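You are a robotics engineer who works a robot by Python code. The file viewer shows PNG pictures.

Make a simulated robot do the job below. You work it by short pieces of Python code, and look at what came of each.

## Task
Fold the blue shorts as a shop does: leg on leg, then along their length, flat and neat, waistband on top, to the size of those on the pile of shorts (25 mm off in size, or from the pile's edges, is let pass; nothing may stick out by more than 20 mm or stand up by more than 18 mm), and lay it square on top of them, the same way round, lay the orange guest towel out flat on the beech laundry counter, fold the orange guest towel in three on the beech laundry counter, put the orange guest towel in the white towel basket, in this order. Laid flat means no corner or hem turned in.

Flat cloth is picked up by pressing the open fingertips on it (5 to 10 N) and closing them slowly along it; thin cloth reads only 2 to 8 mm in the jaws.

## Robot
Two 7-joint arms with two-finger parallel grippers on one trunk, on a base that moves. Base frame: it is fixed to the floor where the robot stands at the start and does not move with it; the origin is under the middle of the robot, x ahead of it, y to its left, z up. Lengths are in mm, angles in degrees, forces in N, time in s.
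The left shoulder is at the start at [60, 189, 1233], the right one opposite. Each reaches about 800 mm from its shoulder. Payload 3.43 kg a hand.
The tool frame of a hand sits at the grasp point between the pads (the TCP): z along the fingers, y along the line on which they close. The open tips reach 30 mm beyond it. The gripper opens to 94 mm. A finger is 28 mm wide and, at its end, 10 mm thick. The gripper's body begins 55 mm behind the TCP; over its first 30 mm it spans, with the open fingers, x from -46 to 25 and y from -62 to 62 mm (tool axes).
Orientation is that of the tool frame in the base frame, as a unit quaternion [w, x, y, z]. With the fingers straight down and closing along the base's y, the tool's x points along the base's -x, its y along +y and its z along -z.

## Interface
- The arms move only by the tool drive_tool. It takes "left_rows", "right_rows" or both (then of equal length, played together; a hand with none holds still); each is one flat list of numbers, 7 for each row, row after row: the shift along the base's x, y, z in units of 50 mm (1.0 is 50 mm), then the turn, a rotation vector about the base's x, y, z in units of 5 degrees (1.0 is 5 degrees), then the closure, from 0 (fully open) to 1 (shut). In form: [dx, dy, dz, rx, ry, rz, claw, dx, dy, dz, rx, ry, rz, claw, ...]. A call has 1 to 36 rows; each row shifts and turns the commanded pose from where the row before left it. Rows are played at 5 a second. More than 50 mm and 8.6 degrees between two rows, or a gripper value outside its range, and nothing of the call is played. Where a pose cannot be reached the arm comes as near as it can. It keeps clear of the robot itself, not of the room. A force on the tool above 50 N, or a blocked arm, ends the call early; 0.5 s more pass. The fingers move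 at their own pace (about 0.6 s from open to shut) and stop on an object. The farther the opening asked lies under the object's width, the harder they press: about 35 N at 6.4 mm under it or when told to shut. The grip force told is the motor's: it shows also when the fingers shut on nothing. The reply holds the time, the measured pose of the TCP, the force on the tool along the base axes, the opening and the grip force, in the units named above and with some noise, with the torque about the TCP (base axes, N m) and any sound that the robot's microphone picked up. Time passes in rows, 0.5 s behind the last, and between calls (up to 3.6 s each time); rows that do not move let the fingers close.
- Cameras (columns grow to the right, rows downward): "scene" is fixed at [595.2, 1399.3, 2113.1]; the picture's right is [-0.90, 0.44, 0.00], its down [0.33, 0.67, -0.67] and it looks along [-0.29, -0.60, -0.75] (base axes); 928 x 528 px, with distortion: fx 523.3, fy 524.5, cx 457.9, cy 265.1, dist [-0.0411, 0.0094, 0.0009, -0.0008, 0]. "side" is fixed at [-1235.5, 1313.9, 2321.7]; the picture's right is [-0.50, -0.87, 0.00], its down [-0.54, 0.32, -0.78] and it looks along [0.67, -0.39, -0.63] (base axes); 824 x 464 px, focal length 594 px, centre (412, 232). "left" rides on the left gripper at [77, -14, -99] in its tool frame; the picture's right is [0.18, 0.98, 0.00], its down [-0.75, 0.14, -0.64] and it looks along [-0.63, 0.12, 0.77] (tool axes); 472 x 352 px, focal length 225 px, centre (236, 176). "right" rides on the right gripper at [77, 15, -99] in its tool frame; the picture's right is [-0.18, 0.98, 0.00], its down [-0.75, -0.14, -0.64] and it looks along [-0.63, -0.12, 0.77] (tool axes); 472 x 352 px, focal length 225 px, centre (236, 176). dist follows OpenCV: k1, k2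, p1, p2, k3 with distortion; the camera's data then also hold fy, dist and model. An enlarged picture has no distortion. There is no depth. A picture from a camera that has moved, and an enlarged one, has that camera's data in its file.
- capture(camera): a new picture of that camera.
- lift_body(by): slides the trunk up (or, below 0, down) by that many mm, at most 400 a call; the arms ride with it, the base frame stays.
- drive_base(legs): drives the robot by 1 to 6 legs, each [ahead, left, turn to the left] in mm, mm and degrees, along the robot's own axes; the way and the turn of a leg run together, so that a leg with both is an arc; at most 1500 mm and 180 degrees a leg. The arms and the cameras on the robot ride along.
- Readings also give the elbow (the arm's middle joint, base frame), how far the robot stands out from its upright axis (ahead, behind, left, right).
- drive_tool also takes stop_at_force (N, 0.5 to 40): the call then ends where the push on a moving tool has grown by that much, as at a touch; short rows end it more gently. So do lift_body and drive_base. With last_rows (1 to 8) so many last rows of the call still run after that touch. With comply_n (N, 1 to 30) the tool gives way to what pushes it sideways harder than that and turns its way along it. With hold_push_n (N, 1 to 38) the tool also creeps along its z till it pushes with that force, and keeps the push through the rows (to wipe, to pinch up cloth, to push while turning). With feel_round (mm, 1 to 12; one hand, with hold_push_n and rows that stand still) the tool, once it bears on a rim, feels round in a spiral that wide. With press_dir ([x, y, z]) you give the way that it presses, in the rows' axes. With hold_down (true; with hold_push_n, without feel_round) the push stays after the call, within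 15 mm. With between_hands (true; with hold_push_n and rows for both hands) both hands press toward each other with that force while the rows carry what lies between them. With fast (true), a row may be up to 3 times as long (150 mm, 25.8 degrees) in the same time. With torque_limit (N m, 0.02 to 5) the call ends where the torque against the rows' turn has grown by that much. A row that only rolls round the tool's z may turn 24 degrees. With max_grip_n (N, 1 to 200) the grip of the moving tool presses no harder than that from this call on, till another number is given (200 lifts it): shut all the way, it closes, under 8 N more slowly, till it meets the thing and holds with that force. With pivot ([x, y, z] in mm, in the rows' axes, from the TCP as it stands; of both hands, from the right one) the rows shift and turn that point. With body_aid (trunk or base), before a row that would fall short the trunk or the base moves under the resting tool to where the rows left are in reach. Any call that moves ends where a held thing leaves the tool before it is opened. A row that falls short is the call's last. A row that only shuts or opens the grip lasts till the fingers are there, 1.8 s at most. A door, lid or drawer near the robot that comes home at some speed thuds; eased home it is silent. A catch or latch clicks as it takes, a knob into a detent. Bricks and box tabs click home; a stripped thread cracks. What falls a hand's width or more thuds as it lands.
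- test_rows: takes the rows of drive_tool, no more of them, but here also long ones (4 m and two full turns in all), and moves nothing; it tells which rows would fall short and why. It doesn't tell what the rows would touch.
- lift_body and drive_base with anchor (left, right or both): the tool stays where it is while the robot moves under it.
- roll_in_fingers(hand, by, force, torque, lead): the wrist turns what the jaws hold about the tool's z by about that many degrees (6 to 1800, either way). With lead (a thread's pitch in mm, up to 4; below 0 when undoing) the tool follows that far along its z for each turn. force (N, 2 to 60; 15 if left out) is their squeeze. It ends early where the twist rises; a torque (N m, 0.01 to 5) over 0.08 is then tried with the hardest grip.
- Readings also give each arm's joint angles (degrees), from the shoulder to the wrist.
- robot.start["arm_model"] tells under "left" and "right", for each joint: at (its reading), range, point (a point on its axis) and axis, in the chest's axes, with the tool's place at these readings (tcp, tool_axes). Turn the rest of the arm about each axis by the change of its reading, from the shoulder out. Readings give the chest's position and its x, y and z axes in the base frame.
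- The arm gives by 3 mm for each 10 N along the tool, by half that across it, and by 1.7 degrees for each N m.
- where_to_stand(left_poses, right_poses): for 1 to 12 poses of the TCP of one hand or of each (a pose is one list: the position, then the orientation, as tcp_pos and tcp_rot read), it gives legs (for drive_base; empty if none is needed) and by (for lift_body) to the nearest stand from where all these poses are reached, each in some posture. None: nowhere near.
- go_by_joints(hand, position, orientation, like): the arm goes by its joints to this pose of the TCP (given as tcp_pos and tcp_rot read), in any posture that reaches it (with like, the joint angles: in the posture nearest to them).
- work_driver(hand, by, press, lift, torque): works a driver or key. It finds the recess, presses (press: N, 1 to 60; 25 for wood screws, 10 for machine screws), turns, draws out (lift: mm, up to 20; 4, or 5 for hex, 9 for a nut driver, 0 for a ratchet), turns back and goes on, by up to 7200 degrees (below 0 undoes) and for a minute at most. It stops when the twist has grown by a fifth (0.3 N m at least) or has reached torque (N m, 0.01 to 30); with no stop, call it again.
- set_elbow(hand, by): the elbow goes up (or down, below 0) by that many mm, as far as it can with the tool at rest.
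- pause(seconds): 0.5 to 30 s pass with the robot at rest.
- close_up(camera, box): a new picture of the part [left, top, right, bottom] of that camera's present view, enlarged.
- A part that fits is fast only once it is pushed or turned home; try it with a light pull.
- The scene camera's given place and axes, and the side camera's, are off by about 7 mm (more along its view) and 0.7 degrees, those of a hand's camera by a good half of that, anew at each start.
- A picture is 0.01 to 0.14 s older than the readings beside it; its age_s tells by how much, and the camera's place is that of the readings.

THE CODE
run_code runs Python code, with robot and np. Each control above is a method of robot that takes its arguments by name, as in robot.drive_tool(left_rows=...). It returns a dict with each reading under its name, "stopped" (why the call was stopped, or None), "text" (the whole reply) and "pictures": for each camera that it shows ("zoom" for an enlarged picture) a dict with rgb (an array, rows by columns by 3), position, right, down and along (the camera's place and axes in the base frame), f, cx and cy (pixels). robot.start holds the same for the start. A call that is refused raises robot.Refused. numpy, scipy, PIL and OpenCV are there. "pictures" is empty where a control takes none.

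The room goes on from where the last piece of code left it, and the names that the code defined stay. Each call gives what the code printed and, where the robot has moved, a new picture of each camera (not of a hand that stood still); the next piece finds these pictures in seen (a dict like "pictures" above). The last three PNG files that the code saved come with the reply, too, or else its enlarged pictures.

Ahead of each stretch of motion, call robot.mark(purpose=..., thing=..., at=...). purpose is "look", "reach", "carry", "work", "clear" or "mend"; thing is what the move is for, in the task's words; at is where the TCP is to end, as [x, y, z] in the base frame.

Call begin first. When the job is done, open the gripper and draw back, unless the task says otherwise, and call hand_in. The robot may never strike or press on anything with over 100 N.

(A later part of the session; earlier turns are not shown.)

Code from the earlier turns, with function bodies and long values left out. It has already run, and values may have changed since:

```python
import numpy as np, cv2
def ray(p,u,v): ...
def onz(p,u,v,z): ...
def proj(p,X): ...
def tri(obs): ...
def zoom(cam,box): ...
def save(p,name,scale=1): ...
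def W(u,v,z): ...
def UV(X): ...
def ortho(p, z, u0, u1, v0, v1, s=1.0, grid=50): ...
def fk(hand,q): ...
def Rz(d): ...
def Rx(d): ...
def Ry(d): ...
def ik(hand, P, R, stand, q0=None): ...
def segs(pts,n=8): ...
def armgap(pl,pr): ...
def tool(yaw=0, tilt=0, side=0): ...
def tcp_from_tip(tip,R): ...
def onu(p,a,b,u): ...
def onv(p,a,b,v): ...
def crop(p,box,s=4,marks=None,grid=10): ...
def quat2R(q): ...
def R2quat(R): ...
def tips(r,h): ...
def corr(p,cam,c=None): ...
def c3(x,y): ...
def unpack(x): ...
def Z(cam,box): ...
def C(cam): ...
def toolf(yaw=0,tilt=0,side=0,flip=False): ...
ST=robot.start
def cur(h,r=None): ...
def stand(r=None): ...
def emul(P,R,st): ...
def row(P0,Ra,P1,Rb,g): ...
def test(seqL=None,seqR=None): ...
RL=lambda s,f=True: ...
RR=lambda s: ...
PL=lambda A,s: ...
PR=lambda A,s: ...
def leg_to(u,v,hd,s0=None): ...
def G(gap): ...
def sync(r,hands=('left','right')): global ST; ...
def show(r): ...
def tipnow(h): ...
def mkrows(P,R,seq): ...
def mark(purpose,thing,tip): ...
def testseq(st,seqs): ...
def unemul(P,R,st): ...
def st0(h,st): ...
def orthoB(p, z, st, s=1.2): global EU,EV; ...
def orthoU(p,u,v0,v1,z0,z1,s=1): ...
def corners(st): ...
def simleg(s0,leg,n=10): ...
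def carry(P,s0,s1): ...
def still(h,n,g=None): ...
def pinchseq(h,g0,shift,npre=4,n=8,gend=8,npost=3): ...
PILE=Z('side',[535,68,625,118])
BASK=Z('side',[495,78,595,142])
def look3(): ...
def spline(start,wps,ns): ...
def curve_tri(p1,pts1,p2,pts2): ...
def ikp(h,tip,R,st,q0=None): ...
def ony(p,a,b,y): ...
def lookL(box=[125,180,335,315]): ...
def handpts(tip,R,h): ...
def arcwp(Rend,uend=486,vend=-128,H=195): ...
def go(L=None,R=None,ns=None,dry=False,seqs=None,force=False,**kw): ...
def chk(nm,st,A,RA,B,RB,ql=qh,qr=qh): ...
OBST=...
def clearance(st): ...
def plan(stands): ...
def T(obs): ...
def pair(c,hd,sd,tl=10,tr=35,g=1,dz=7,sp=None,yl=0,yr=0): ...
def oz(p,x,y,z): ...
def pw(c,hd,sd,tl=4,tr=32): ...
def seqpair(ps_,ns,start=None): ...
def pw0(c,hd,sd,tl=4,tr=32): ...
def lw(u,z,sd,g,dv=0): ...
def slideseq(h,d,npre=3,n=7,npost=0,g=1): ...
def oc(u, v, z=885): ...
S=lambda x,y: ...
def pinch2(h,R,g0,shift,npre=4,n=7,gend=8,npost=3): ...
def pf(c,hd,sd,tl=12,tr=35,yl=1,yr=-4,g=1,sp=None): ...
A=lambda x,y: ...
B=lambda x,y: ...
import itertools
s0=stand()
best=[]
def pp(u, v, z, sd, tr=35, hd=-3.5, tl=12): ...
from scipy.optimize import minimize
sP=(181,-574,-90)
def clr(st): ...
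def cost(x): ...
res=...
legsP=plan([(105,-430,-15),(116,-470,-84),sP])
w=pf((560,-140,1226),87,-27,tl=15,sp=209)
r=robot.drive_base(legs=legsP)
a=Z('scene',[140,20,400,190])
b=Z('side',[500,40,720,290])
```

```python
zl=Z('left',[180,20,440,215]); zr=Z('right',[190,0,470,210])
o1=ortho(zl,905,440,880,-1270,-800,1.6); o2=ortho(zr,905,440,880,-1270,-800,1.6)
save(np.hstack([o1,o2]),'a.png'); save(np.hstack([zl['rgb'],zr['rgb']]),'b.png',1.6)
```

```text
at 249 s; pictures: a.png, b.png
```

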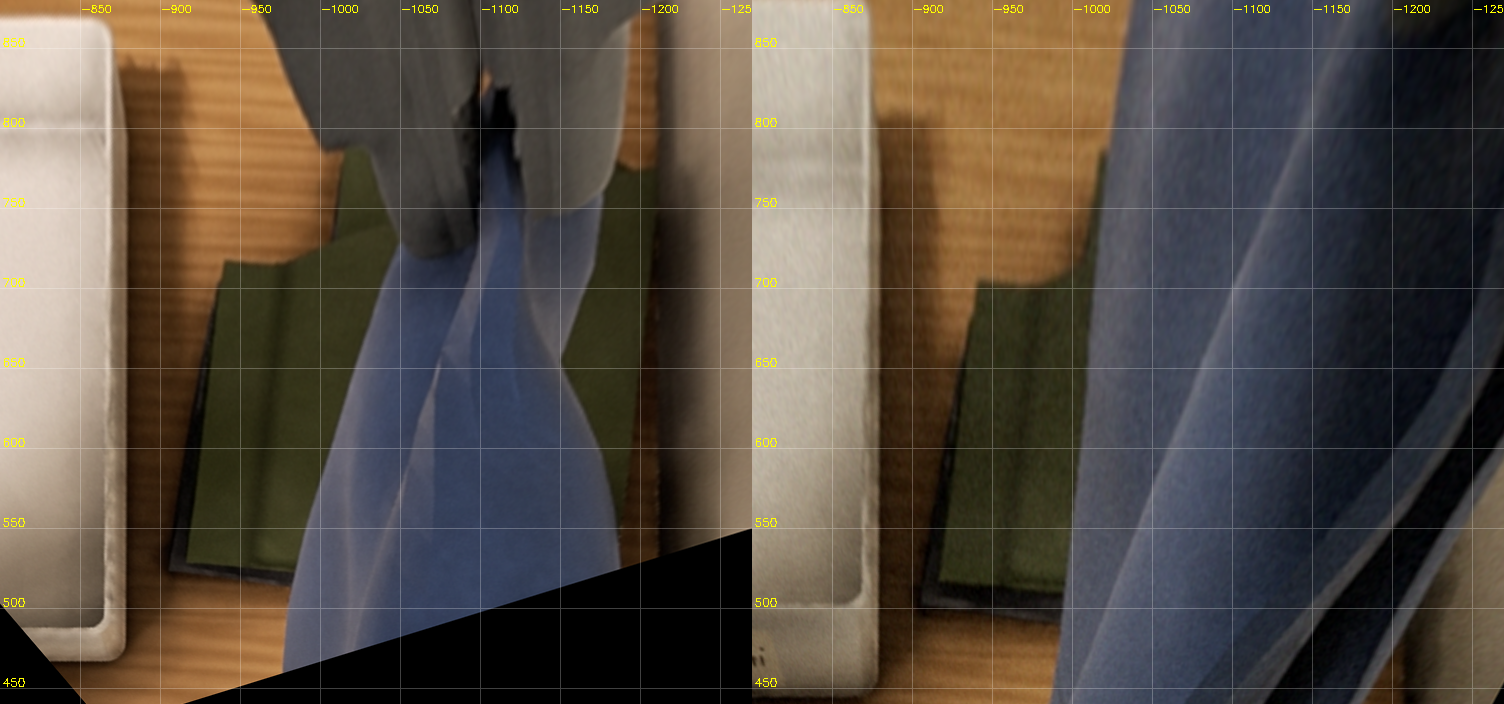

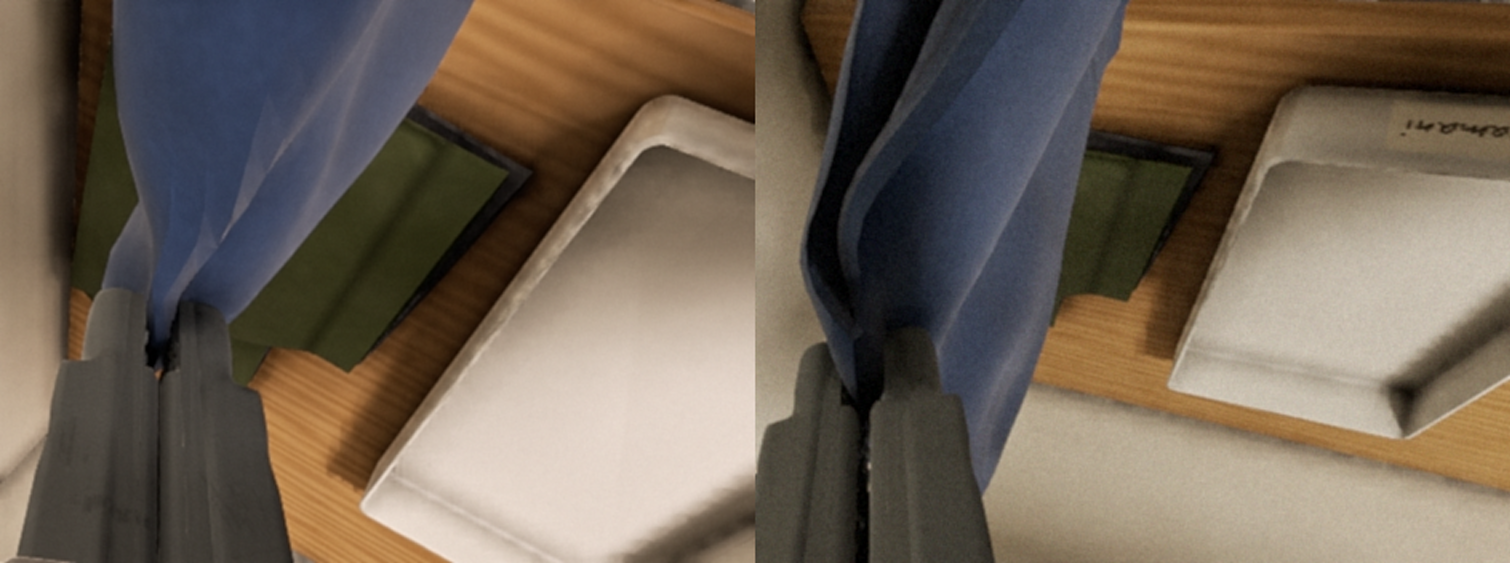

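```python
Lp=lambda x,y:(zl,x/1.6,y/1.6); Rp=lambda x,y:(zr,(x-755)/1.6,y/1.6)
print('waist in',T([Lp(507,171),Rp(1192,168)]))
print('waist out',T([Lp(348,372),Rp(1127,301)]),T([Lp(348,372),Rp(1127,301),(PILE,130,258)]))
print('grey in',T([Lp(531,173),Rp(1216,152)]))
print('fold out',T([Lp(72,287),(PILE,337,88)]))
print('basket far rim',T([Lp(361,506),Rp(1169,385)]),'near',T([Lp(660,145),Rp(1280,162)]))
for z_ in (893,898): print(z_,'fold',oz(zl,72/1.6,287/1.6,z_),oz(zl,112/1.6,40/1.6,z_),'side cam',[oz(PILE,x,y,z_) for x,y in ((337,88),(684,253),(80,162),(130,258))])
```

```text
waist in (array([ 535.5, -916.2,  889. ]), [0.0, 0.0])
waist out (array([ 731.2, -940.8,  888.3]), [0.7, 0.7]) (array([ 719.1, -940.8,  900.8]), [1.2, 4.3, 3.4])
grey in (array([ 540.1, -902.4,  868.1]), [0.5, 0.5])
fold out (array([  766.8, -1202.5,   913.8]), [0.2, 0.2])
basket far rim (array([ 841.1, -870.4,  920.7]), [1.0, 1.0]) near (array([ 481.3, -864.5,  927.7]), [1.0, 1.0])
893 fold [  788.4 -1215.9   893. ] [  554.1 -1192.4   893. ] side cam [array([  791.3, -1242.8,   893. ]), array([  521.9, -1209.3,   893. ]), array([  831.7, -1040.4,   893. ]), array([ 733. , -960.3,  893. ])]
898 fold [  783.2 -1212.7   898. ] [  551.7 -1189.5   898. ] side cam [array([  785.3, -1233.1,   898. ]), array([  516.9, -1199.7,   898. ]), array([  825.6, -1031.3,   898. ]), array([ 727.3, -951.5,  898. ])]
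at 249 s; pictures: none, as the robot has not moved
```

```python
def p2(u,v,z,sl,sr,tl=15,tr=35,hd=-5,g=1,sp=209,dz=4):
    d=np.array([np.cos(np.radians(hd)),np.sin(np.radians(hd)),0])*sp; P=np.array([u,v,z],float)
    return (P+d-[0,0,dz],tool(hd+1,tl,sl),g),(P,tool(hd-4,tr,sr),g)
path1=[p2(410,-930,1230,-36,-27,tl=18,hd=-4),p2(565,-874,1222,-48,-25,tl=22),p2(565,-898,1150,-40,-25,tl=20),p2(563,-930,1085,-28,-25,tl=17)]
path2=[p2(560,-1015,1025,-24,-28),p2(556,-1105,963,-24,-35,tr=39),p2(553,-1168,922,-25,-41,tr=43,dz=6)]
allp=path1+path2
go(L=[p[0] for p in allp],R=[p[1] for p in allp],ns=[6,6,4,4,5,5,5],dry=True)
st=stand(); ql=np.array(ST['left_joint angles']); qr=np.array(ST['right_joint angles'])
for w in allp: ql,qr=chk(str(w[1][0]),st,w[0][0],w[0][1],w[1][0],w[1][1],ql,qr)
print(handpts(*allp[-1][1][:2],'right'),handpts(*allp[-1][0][:2],'left'))
```

```text
{'left': [35.7, 3.1], 'right': [35.9, 1.6]} every row is in reach
[ 410. -930. 1230.] err 0 0 gap 109 [ 46. -16.  18. 117.  30.  26.  24.] [-57.  -3.  27.  91. -15.  22. -21.] Lwrist [ 553. -810. 1407.] Lelbow [ 370. -634. 1507.]
[ 565. -874. 1222.] err 0 0 gap 11 [ 74.  -3.  29.  97.  68.  40. -27.] [-73.  25.  19.  62. -26.  38.  -0.] Lwrist [ 697. -725. 1364.] Lelbow [ 460. -660. 1484.]
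[ 565. -898. 1150.] err 0 0 gap 24 [ 68.   5.  29.  97.  67.  31. -29.] [-70.  29.  20.  67. -32.  27.   5.] Lwrist [ 703. -769. 1315.] Lelbow [ 493. -685. 1468.]
[ 563. -930. 1085.] err 0 0 gap 40 [59. 16. 27. 91. 44. 23. -6.] [-67.  36.  20.  68. -39.  18.  11.] Lwrist [ 710. -838. 1279.] Lelbow [ 523. -726. 1443.]
[  560. -1015.  1025.] err 0 0 gap 74 [48. 33. 23. 78. 25. 21. 19.] [-59.  50.  18.  59. -39.  13.   4.] Lwrist [ 714. -937. 1228.] Lelbow [ 550. -792. 1391.]
[  556. -1105.   963.] err 0 0 gap 112 [40. 53. 18. 60. 14. 23. 37.] [-51.  69.  13.  44. -51.   6.   6.] Lwrist [  710. -1027.  1166.] Lelbow [ 560. -853. 1314.]
[  553. -1168.   922.] err 0 0 gap 123 [36. 72. 11. 38.  8. 30. 47.] [-46.  99.  -0.  12.  -3.  13. -48.] Lwrist [  707. -1086.  1122.] Lelbow [ 558. -886. 1233.]
{'cam': array([  417., -1107.,   944.]), 'body+': array([  488., -1090.,   923.]), 'body+2': array([  476., -1164.,   989.]), 'body-': array([  544., -1066.,   960.]), 'body-2': array([  533., -1141.,  1025.]), 'wrist': array([  412., -1032.,  1052.])} {'cam': array([  656., -1147.,  1017.]), 'body+': array([  721., -1106.,   963.]), 'body+2': array([  714., -1196.,  1006.]), 'body-': array([  790., -1103.,   980.]), 'body-2': array([  783., -1193.,  1022.]), 'wrist': array([  707., -1086.,  1122.])}
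at 249 s; pictures: scene, side
```

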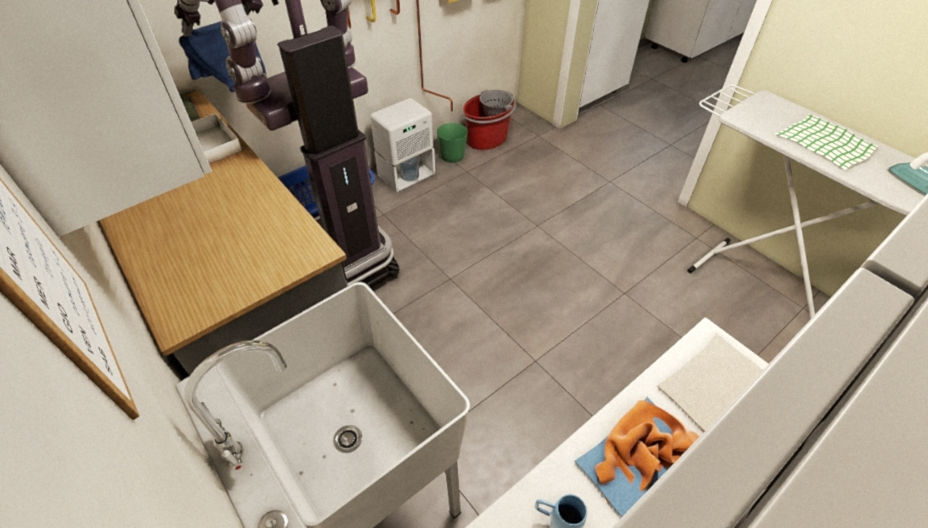

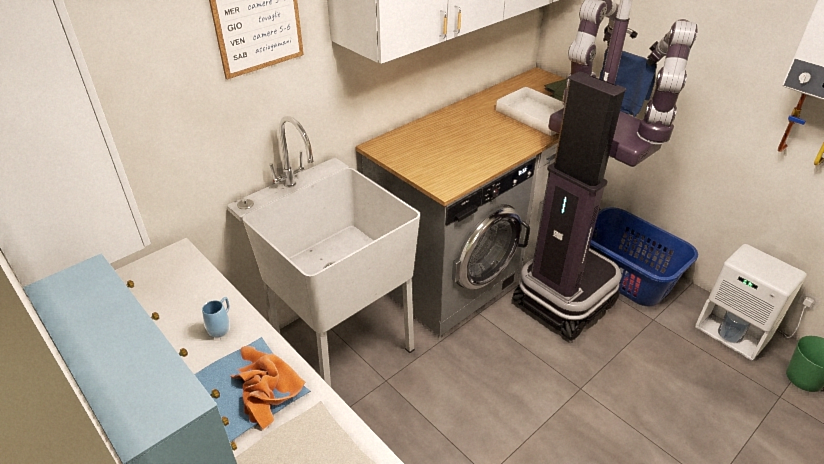

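```python
for sr in (-10,-16,-22):
    path1=[p2(390,-915,1230,-36,-22,tl=18,hd=-2),p2(505,-866,1222,-45,sr-3,tl=22,hd=1),p2(560,-864,1180,-42,sr,tl=23,hd=1),p2(563,-888,1130,-32,sr,tl=20,hd=-1),p2(563,-930,1085,-22,sr-5,tl=17,hd=-3)]
    allp=path1+path2
    print(sr); go(L=[p[0] for p in allp],R=[p[1] for p in allp],ns=[6,4,4,3,3,5,5,5],dry=True)
    ql=np.array(ST['left_joint angles']); qr=np.array(ST['right_joint angles'])
    for w in path1[1:]: ql,qr=chk(str(w[1][0]),st,w[0][0],w[0][1],w[1][0],w[1][1],ql,qr)
```

```text
-10
{'left': [37.3, 3.7], 'right': [35.1, 2.6]} every row is in reach
[ 505. -866. 1222.] err 0 0 gap 62 [  73.  -16.   26.  115. -113.  -33.  156.] [-64.  12.  22.  75.   5.  34. -29.] Lwrist [ 621. -711. 1372.] Lelbow [ 390. -641. 1500.]
[ 560. -864. 1180.] err 0 0 gap 54 [  74.   -6.   31.  105. -109.  -30.  149.] [-66.  25.  20.  65.   7.  34. -28.] Lwrist [ 672. -719. 1337.] Lelbow [ 451. -658. 1484.]
[ 563. -888. 1130.] err 0 0 gap 60 [  66.    3.   30.   99. -127.  -24.  165.] [-65.  31.  20.  66.   8.  28. -29.] Lwrist [ 692. -775. 1313.] Lelbow [ 487. -686. 1470.]
[ 563. -930. 1085.] err 0 0 gap 65 [56. 15. 27. 90. 23. 23. 16.] [-63.  37.  20.  65.  -0.  21. -25.] Lwrist [ 706. -854. 1289.] Lelbow [ 518. -732. 1445.]
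-16
{'left': [37.3, 3.7], 'right': [35.4, 1.8]} every row is in reach
[ 505. -866. 1222.] err 0 0 gap 47 [  73.  -16.   26.  115. -113.  -33.  156.] [-67.  10.  23.  77.  -7.  30. -21.] Lwrist [ 621. -711. 1372.] Lelbow [ 390. -641. 1500.]
[ 560. -864. 1180.] err 0 0 gap 39 [  74.   -6.   31.  105. -109.  -30.  149.] [-69.  24.  20.  67.  -4.  30. -20.] Lwrist [ 672. -719. 1337.] Lelbow [ 451. -658. 1484.]
[ 563. -888. 1130.] err 0 0 gap 45 [  66.    3.   30.   99. -127.  -24.  165.] [-67.  29.  20.  68.  -5.  24. -19.] Lwrist [ 692. -775. 1313.] Lelbow [ 487. -686. 1470.]
[ 563. -930. 1085.] err 0 0 gap 51 [56. 15. 27. 90. 23. 23. 16.] [-65.  36.  20.  67. -20.  18.  -8.] Lwrist [ 706. -854. 1289.] Lelbow [ 518. -732. 1445.]
-22
{'left': [37.3, 3.7], 'right': [35.7, 1.8]} every row is in reach
[ 505. -866. 1222.] err 0 0 gap 32 [  73.  -16.   26.  115. -113.  -33.  156.] [-69.   9.  24.  79. -20.  28. -10.] Lwrist [ 621. -711. 1372.] Lelbow [ 390. -641. 1500.]
[ 560. -864. 1180.] err 0 0 gap 24 [  74.   -6.   31.  105. -109.  -30.  149.] [-71.  23.  21.  70. -18.  28. -10.] Lwrist [ 672. -719. 1337.] Lelbow [ 451. -658. 1484.]
[ 563. -888. 1130.] err 0 0 gap 31 [  66.    3.   30.   99. -127.  -24.  165.] [-69.  29.  21.  70. -22.  22.  -5.] Lwrist [ 692. -775. 1313.] Lelbow [ 487. -686. 1470.]
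[ 563. -930. 1085.] err 0 0 gap 38 [56. 15. 27. 90. 23. 23. 16.] [-67.  36.  21.  69. -43.  17.  13.] Lwrist [ 706. -854. 1289.] Lelbow [ 518. -732. 1445.]
at 249 s; pictures: scene, side
```

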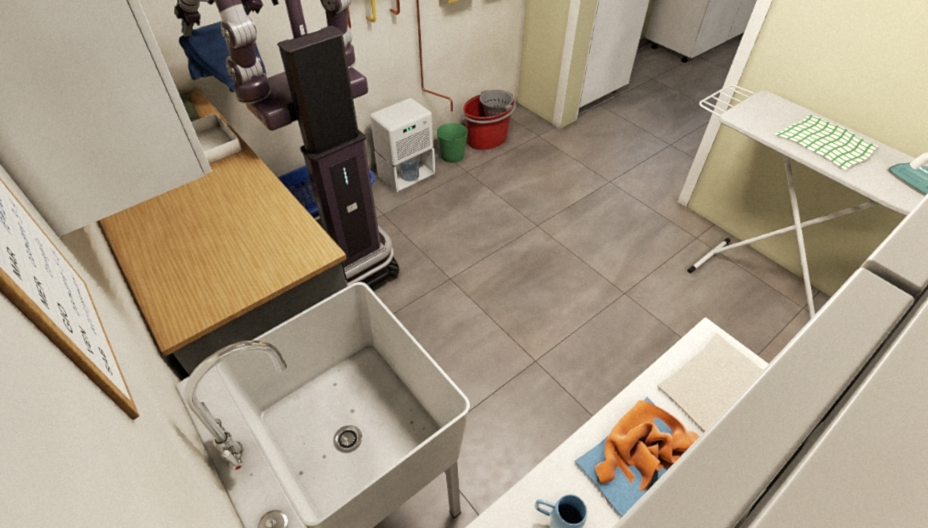

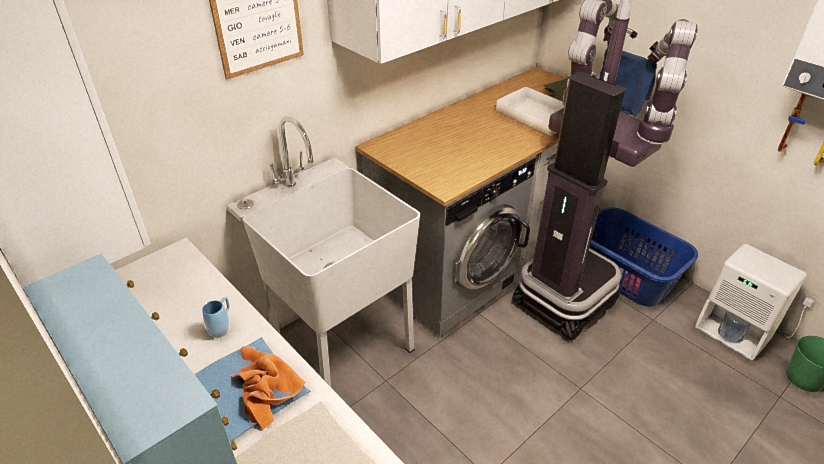

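```python
sr=-14
path1=[p2(390,-915,1230,-31,-22,tl=18,hd=-2),p2(505,-866,1222,-35,sr-3,tl=22,hd=1),p2(560,-864,1180,-34,sr,tl=23,hd=1),p2(563,-888,1130,-28,sr,tl=20,hd=-1),p2(563,-930,1085,-22,sr-5,tl=17,hd=-3)]
allp=path1+path2
assert go(L=[p[0] for p in allp],R=[p[1] for p in allp],ns=[6,4,4,3,3,5,5,5],dry=True)
mark('carry','blue shorts onto the pile',path2[-1][0][0])
go(L=[p[0] for p in path1],R=[p[1] for p in path1],ns=[7,5,5,4,4])
a=Z('scene',[150,70,270,175]); b=Z('side',[490,40,600,135])
save(a,'a.png',1.2); save(b,'b.png',1.3)
```

```text
{'left': [37.1, 2.5], 'right': [35.3, 1.8]} every row is in reach
left rows 25 max step 29 mm 1.9 deg
right rows 25 max step 28 mm 1.3 deg
t 255.5 stopped: None stand [ 181.9 -578.2  -89.6 1193.9]
  left tip [ 770.8 -939.7 1081.3] z [0.28, -0.37, -0.89] y [0.03, 0.93, -0.38] gap 5.1 F [ 0.1  0.5 -1.4] q [57.0, 19.0, 18.0, 96.0, 24.0, 22.0, 14.0]
  right tip [ 561.9 -929.4 1085. ] z [0.54, -0.33, -0.77] y [0.11, 0.94, -0.32] gap 7.0 F [-3.   1.7 -0.6] q [-64.0, 39.0, 12.0, 73.0, -12.0, 17.0, -15.0]
   left joints allow a turn about the tool's z of: [180.0, -160.0] | right joints allow a turn about the tool's z of: [180.0, -160.0] | stops so far: 1
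at 256 s; pictures: scene, right, left, side, a.png, b.png
```

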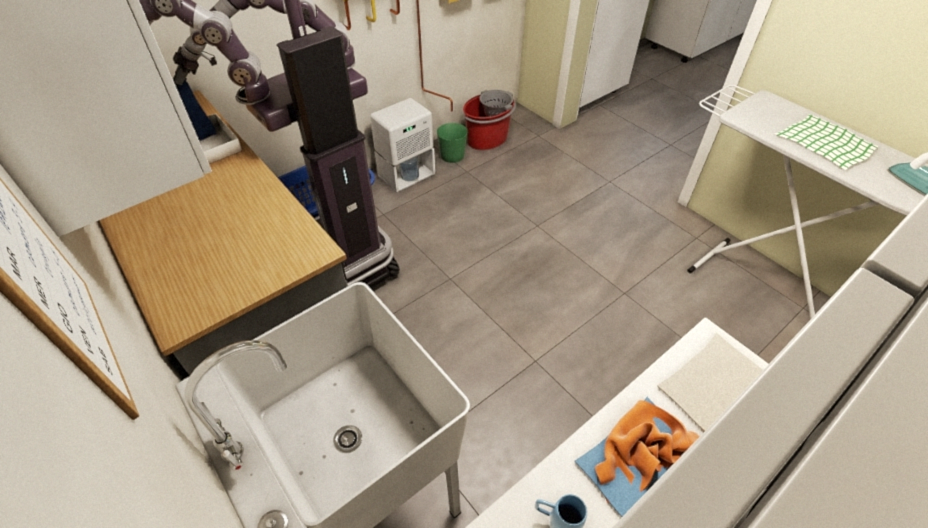

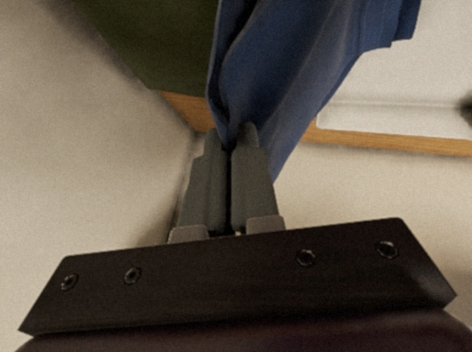

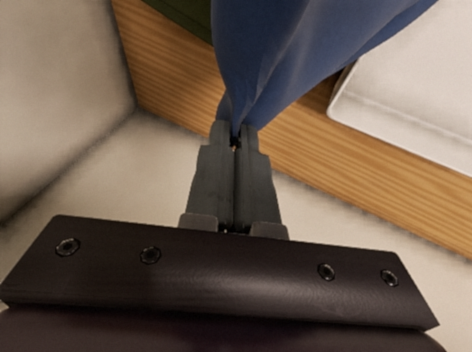

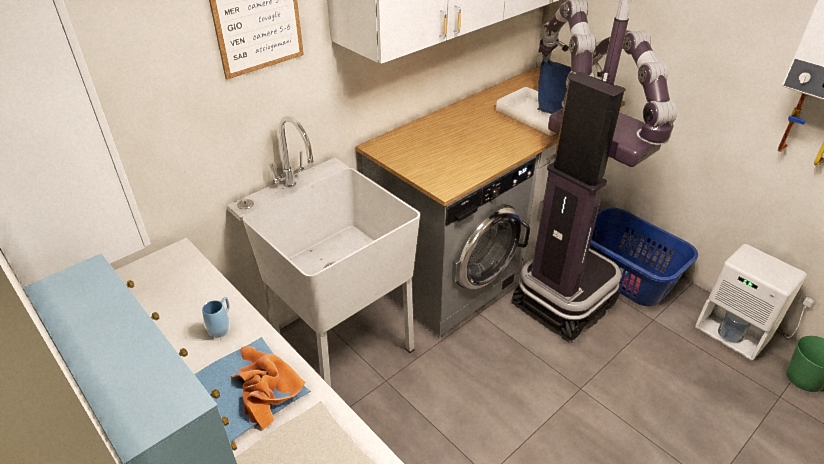

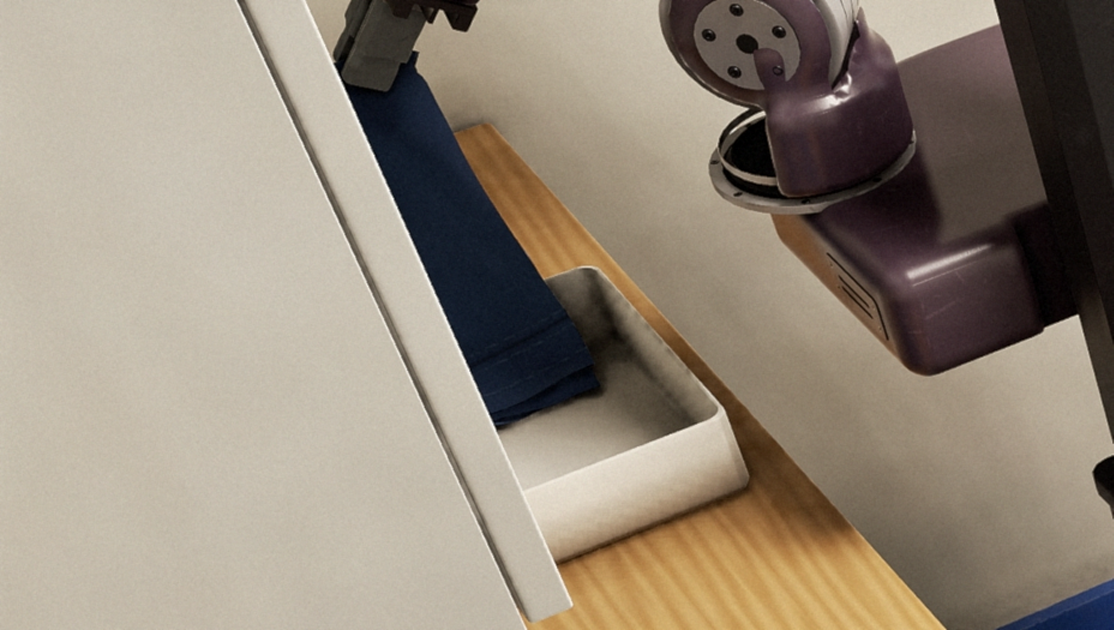

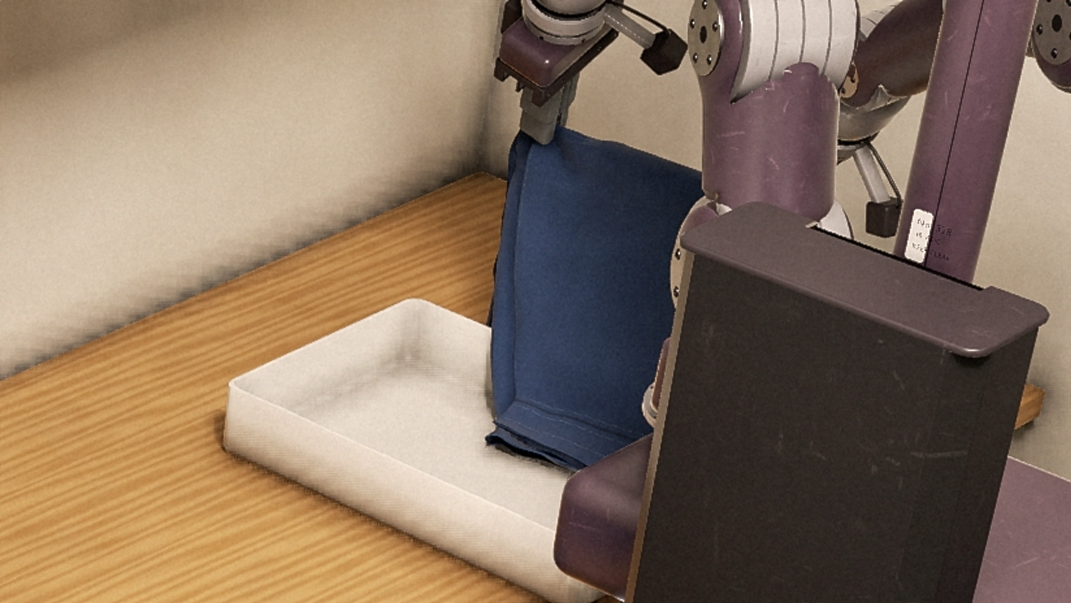

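```python
path2=[p2(560,-1015,1030,-24,-26),p2(556,-1105,966,-24,-35,tr=39)]
go(L=[p[0] for p in path2],R=[p[1] for p in path2],ns=[6,6])
a=Z('scene',[160,70,250,155]); b=Z('side',[510,50,590,115])
save(a,'a.png',1.2); save(b,'b.png',1.5)
```

```text
left rows 12 max step 22 mm 0.6 deg
right rows 12 max step 22 mm 1.6 deg
t 258.5 stopped: None stand [ 181.8 -578.1  -89.6 1194.1]
  left tip [  763.9 -1124.    961.5] z [0.23, -0.41, -0.88] y [0.06, 0.91, -0.41] gap 5.1 F [-0.3  0.7 -0.9] q [41.0, 54.0, 11.0, 66.0, 15.0, 22.0, 36.0]
  right tip [  555.8 -1105.1   965.3] z [0.55, -0.54, -0.64] y [0.13, 0.81, -0.58] gap 6.6 F [-3.8  2.2 -0.8] q [-52.0, 65.0, 20.0, 39.0, -46.0, 8.0, 2.0]
   left joints allow a turn about the tool's z of: [210.0, -130.0] | right joints allow a turn about the tool's z of: [200.0, -200.0] | stops so far: 1
at 259 s; pictures: scene, right, left, side, a.png, b.png
```

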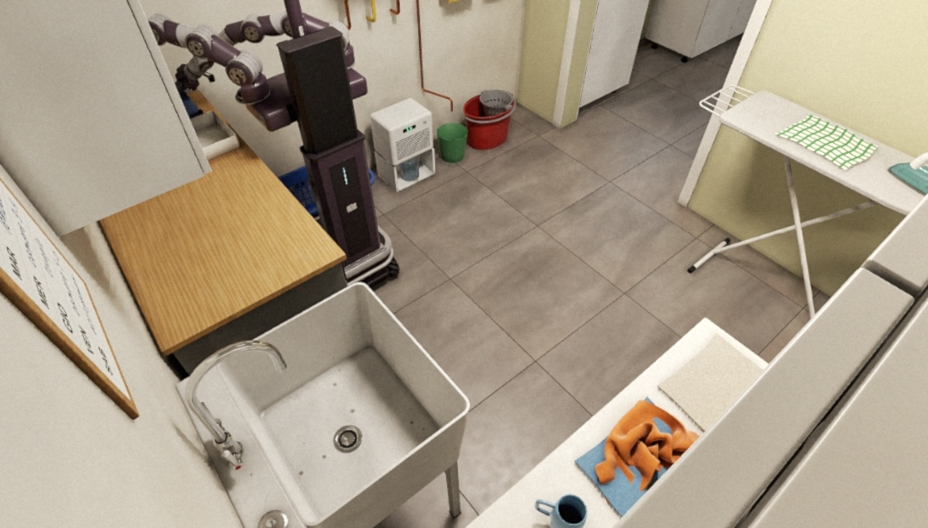

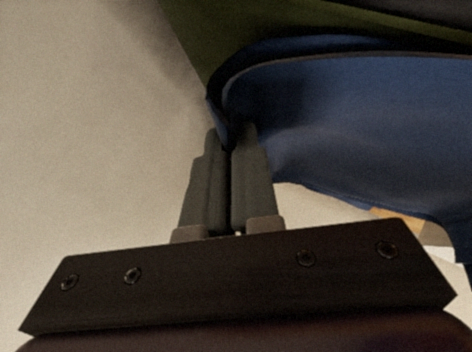

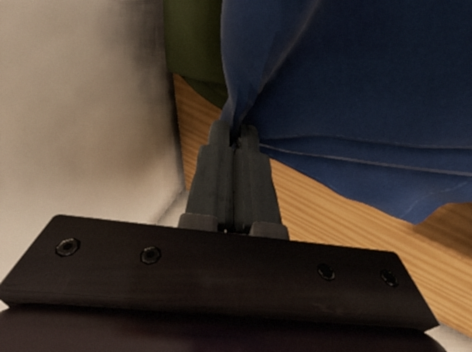

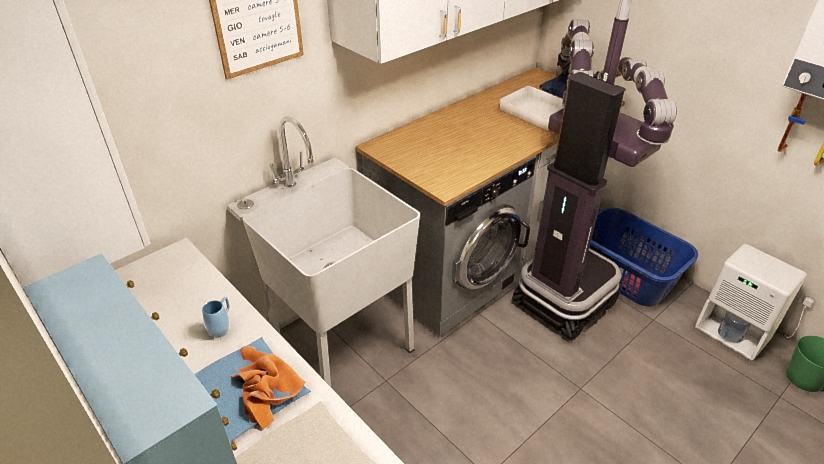

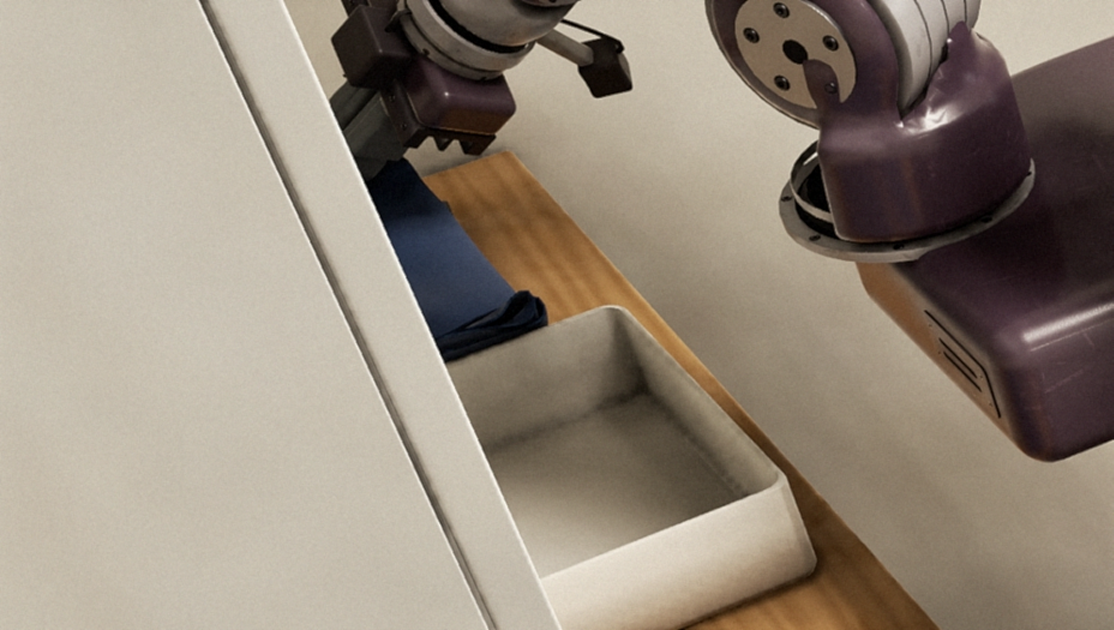

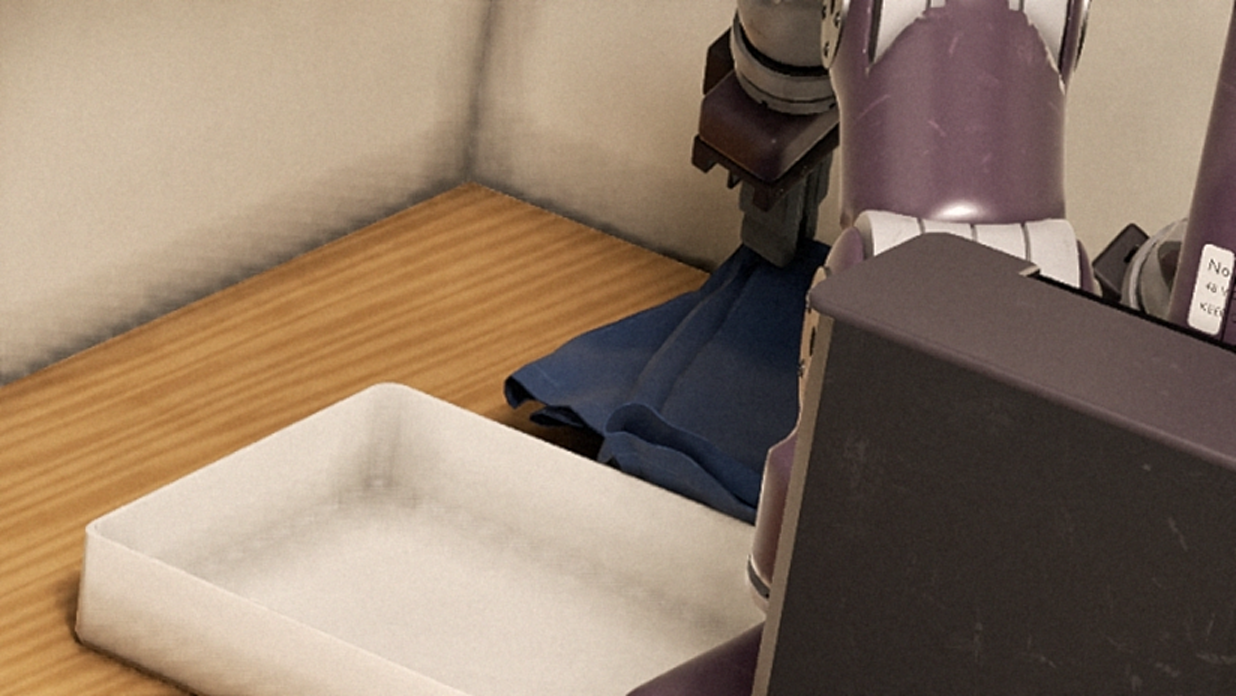

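```python
save(BASK,'a.png',1.2)
print('now: left bottom',oz(b,78/1.5,635/1.5,875),'rim left',oz(b,90/1.5,527/1.5,940),'rim far',oz(b,388/1.5,384/1.5,940))
print('now scene: rim',oz(a,612/1.2,307/1.2,940),oz(a,783/1.2,478/1.2,940),'bottom',oz(a,816/1.2,572/1.2,875))
p0s=corr(robot.start['pictures']['side'],'side'); sn=C('side'); p0c=corr(robot.start['pictures']['scene'],'scene'); cn=C('scene')
o=[ortho(p,940,420,900,-950,-580,1.0) for p in (p0s,sn,p0c,cn)]
save(np.hstack(o),'b.png',1)
```

```text
now: left bottom [ 829.5 -673.4  875. ] rim left [ 819.6 -660.8  940. ] rim far [ 824.  -889.5  940. ]
now scene: rim [ 483.2 -889.2  940. ] [ 475.1 -665.3  940. ] bottom [ 474.5 -672.6  875. ]
at 259 s; pictures: a.png, b.png
```

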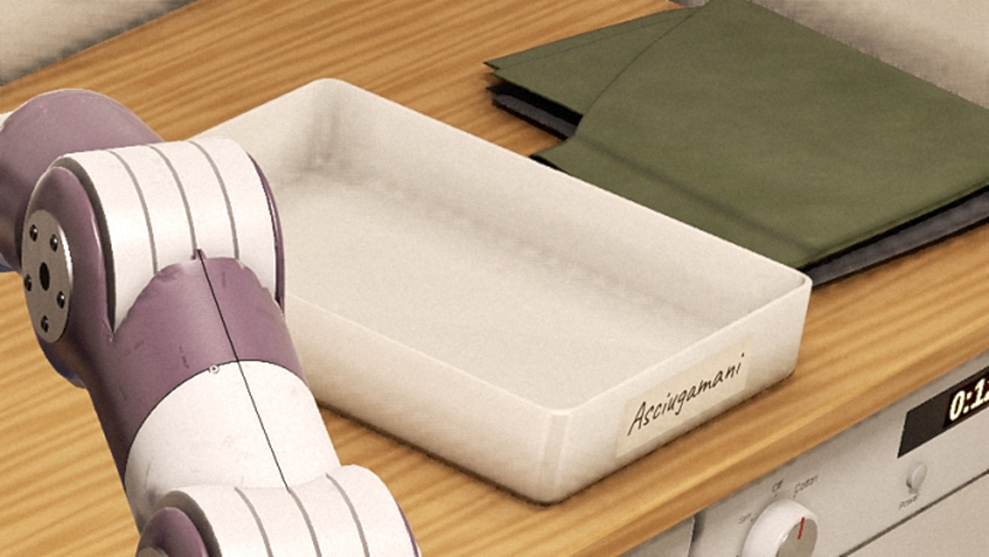

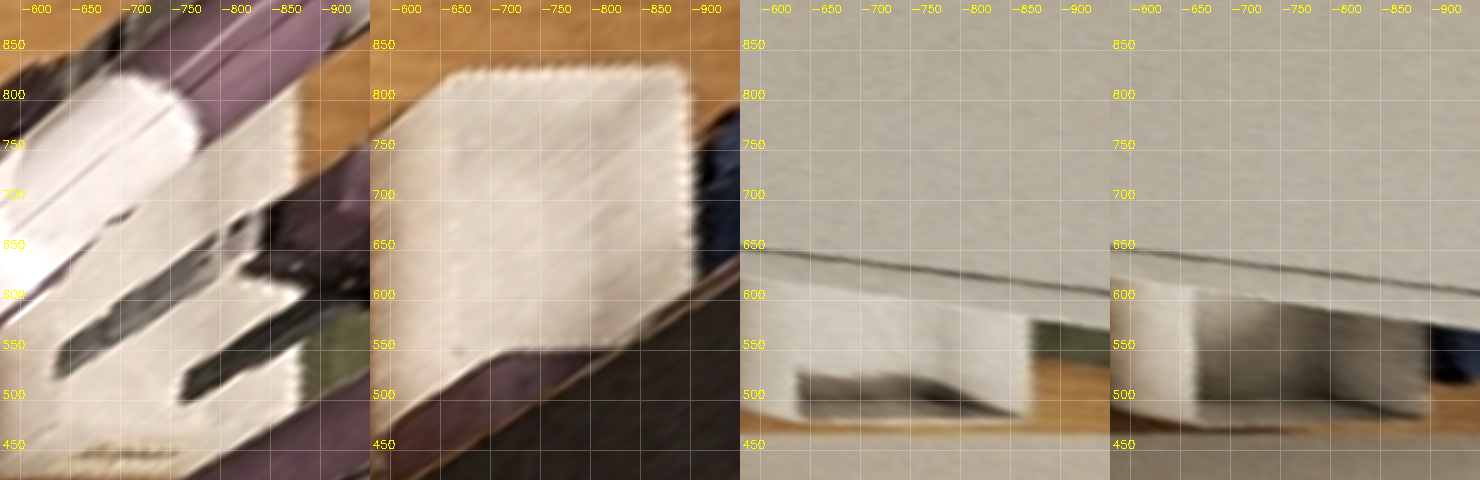

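```python
w=p2(552,-1168,923,-25,-41,tr=43,dz=6)
go(L=[w[0]],R=[w[1]],ns=[6])
a=Z('scene',[160,70,250,155]); b=Z('side',[520,55,580,105])
L_=C('left'); R_=C('right')
save(a,'a.png',1.2); save(b,'b.png',1.5); save(np.hstack([L_['rgb'],R_['rgb']]),'c.png',1.6)
```

```text
left rows 6 max step 16 mm 0.2 deg
right rows 6 max step 16 mm 1.2 deg
t 260.8 stopped: None stand [ 181.8 -578.1  -89.6 1195.1]
  left tip [  760.5 -1185.2   924.1] z [0.23, -0.42, -0.88] y [0.07, 0.91, -0.42] gap 5.9 F [-1.2  4.6  9.3] q [37.0, 74.0, 0.0, 49.0, 8.0, 28.0, 46.0]
  right tip [  552.3 -1166.3   926.8] z [0.6, -0.58, -0.54] y [0.12, 0.74, -0.66] gap 6.6 F [-4.1  5.3  4.7] q [-47.0, 97.0, -11.0, 33.0, -8.0, 4.0, -43.0]
   left joints allow a turn about the tool's z of: [220.0, -120.0] | right joints allow a turn about the tool's z of: [220.0, -130.0] | stops so far: 1
at 261 s; pictures: scene, right, left, side, a.png, b.png, c.png
```

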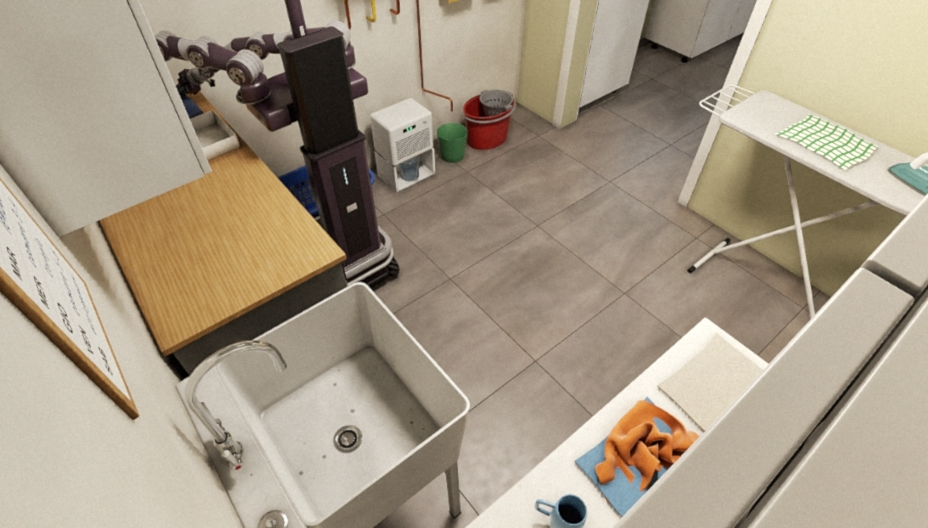

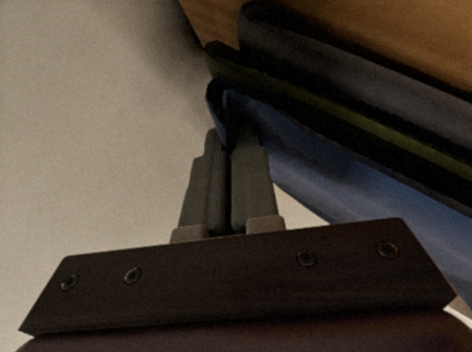

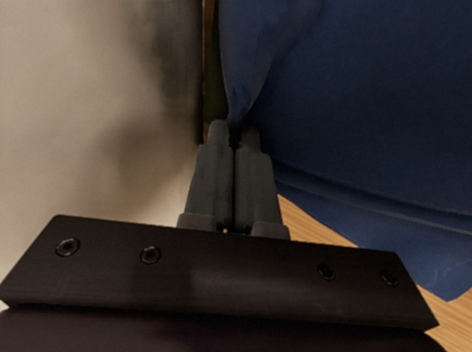

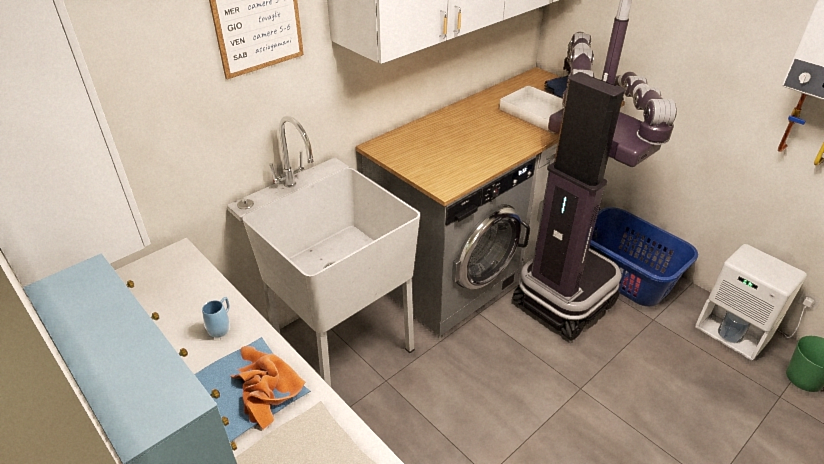

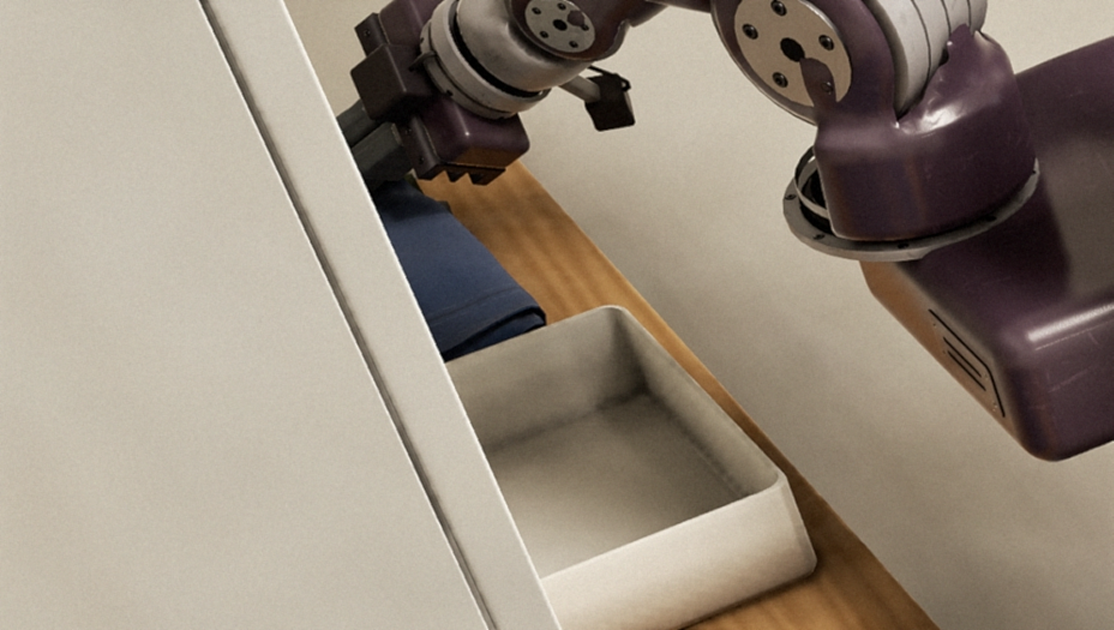

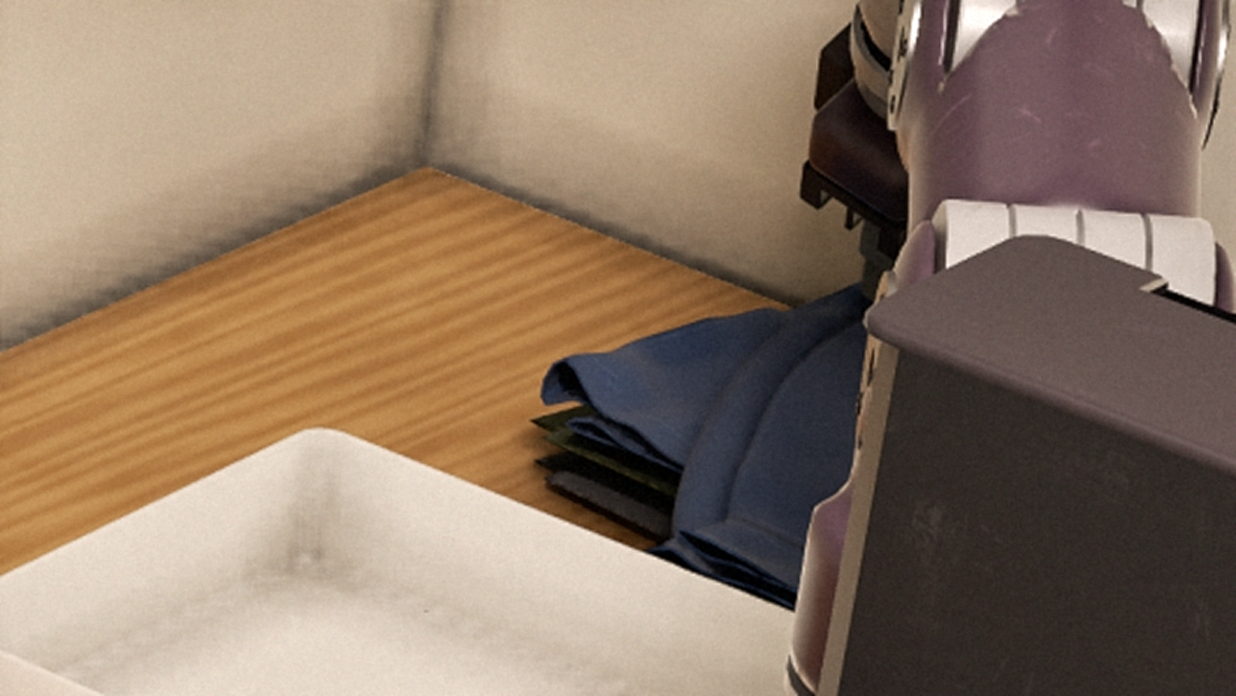

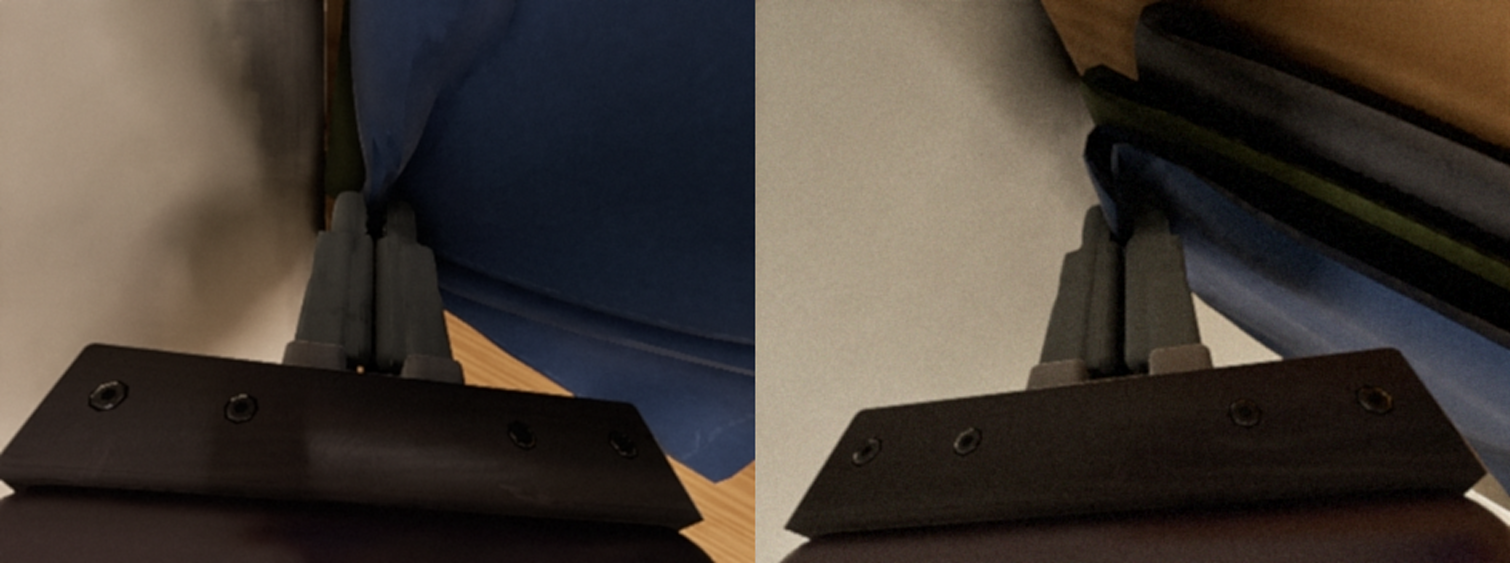

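```python
mark('clear','blue shorts: let go on the pile',(670,-1020,1085))
pl,Rl,_=tipnow('left'); pr,Rr,_=tipnow('right')
l1=pl-8*Rl[:,1]+[0,0,3]; r1=pr-8*Rr[:,1]+[0,0,2]
Lw=[(l1,Rl,G(22)),(l1-35*Rl[:,2]+[0,0,5],Rl,G(24)),(np.array([715,-1110,1030.]),tool(-45,22,-12),G(50)),(np.array([670,-1020,1085.]),tool(-92,8,0),G(80))]
Rw=[(r1,Rr,G(22)),(r1-35*Rr[:,2]+[0,0,8],Rr,G(24)),(np.array([470,-1070,1020.]),tool(-12,32,-28),G(40)),(np.array([400,-1010,1080.]),tool(-15,15,-12),G(60))]
go(L=Lw,R=Rw,ns=[3,3,6,7])
L_=C('left'); R_=C('right'); b=Z('side',[520,55,580,105])
save(b,'b.png',1.3); save(np.hstack([ortho(L_,915,460,880,-1260,-850,1.8),ortho(R_,915,460,880,-1260,-850,1.8)]),'c.png'); save(np.hstack([L_['rgb'],R_['rgb']]),'a.png',1.6)
```

```text
{'left': [18.7, 7.4], 'right': [21.1, 3.5]} right hand would fall short: row 13, 14, 15, 16, 17, 18, 19 (row 13: joint 7 at its end (1 is at the shoulder); short by 9.0 mm and 2.0 degrees; another posture of the arm reaches the last pose; with body_aid the robot looks for a place from which the rows are in reach)
Traceback (most recent call last):
  File "code134", line 7, in <module>
    go(L=Lw,R=Rw,ns=[3,3,6,7])
    ~~^^^^^^^^^^^^^^^^^^^^^^^^
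  File "code55", line 11, in go
    raise RuntimeError('not run')
RuntimeError: not run
at 261 s; pictures: scene, side
```

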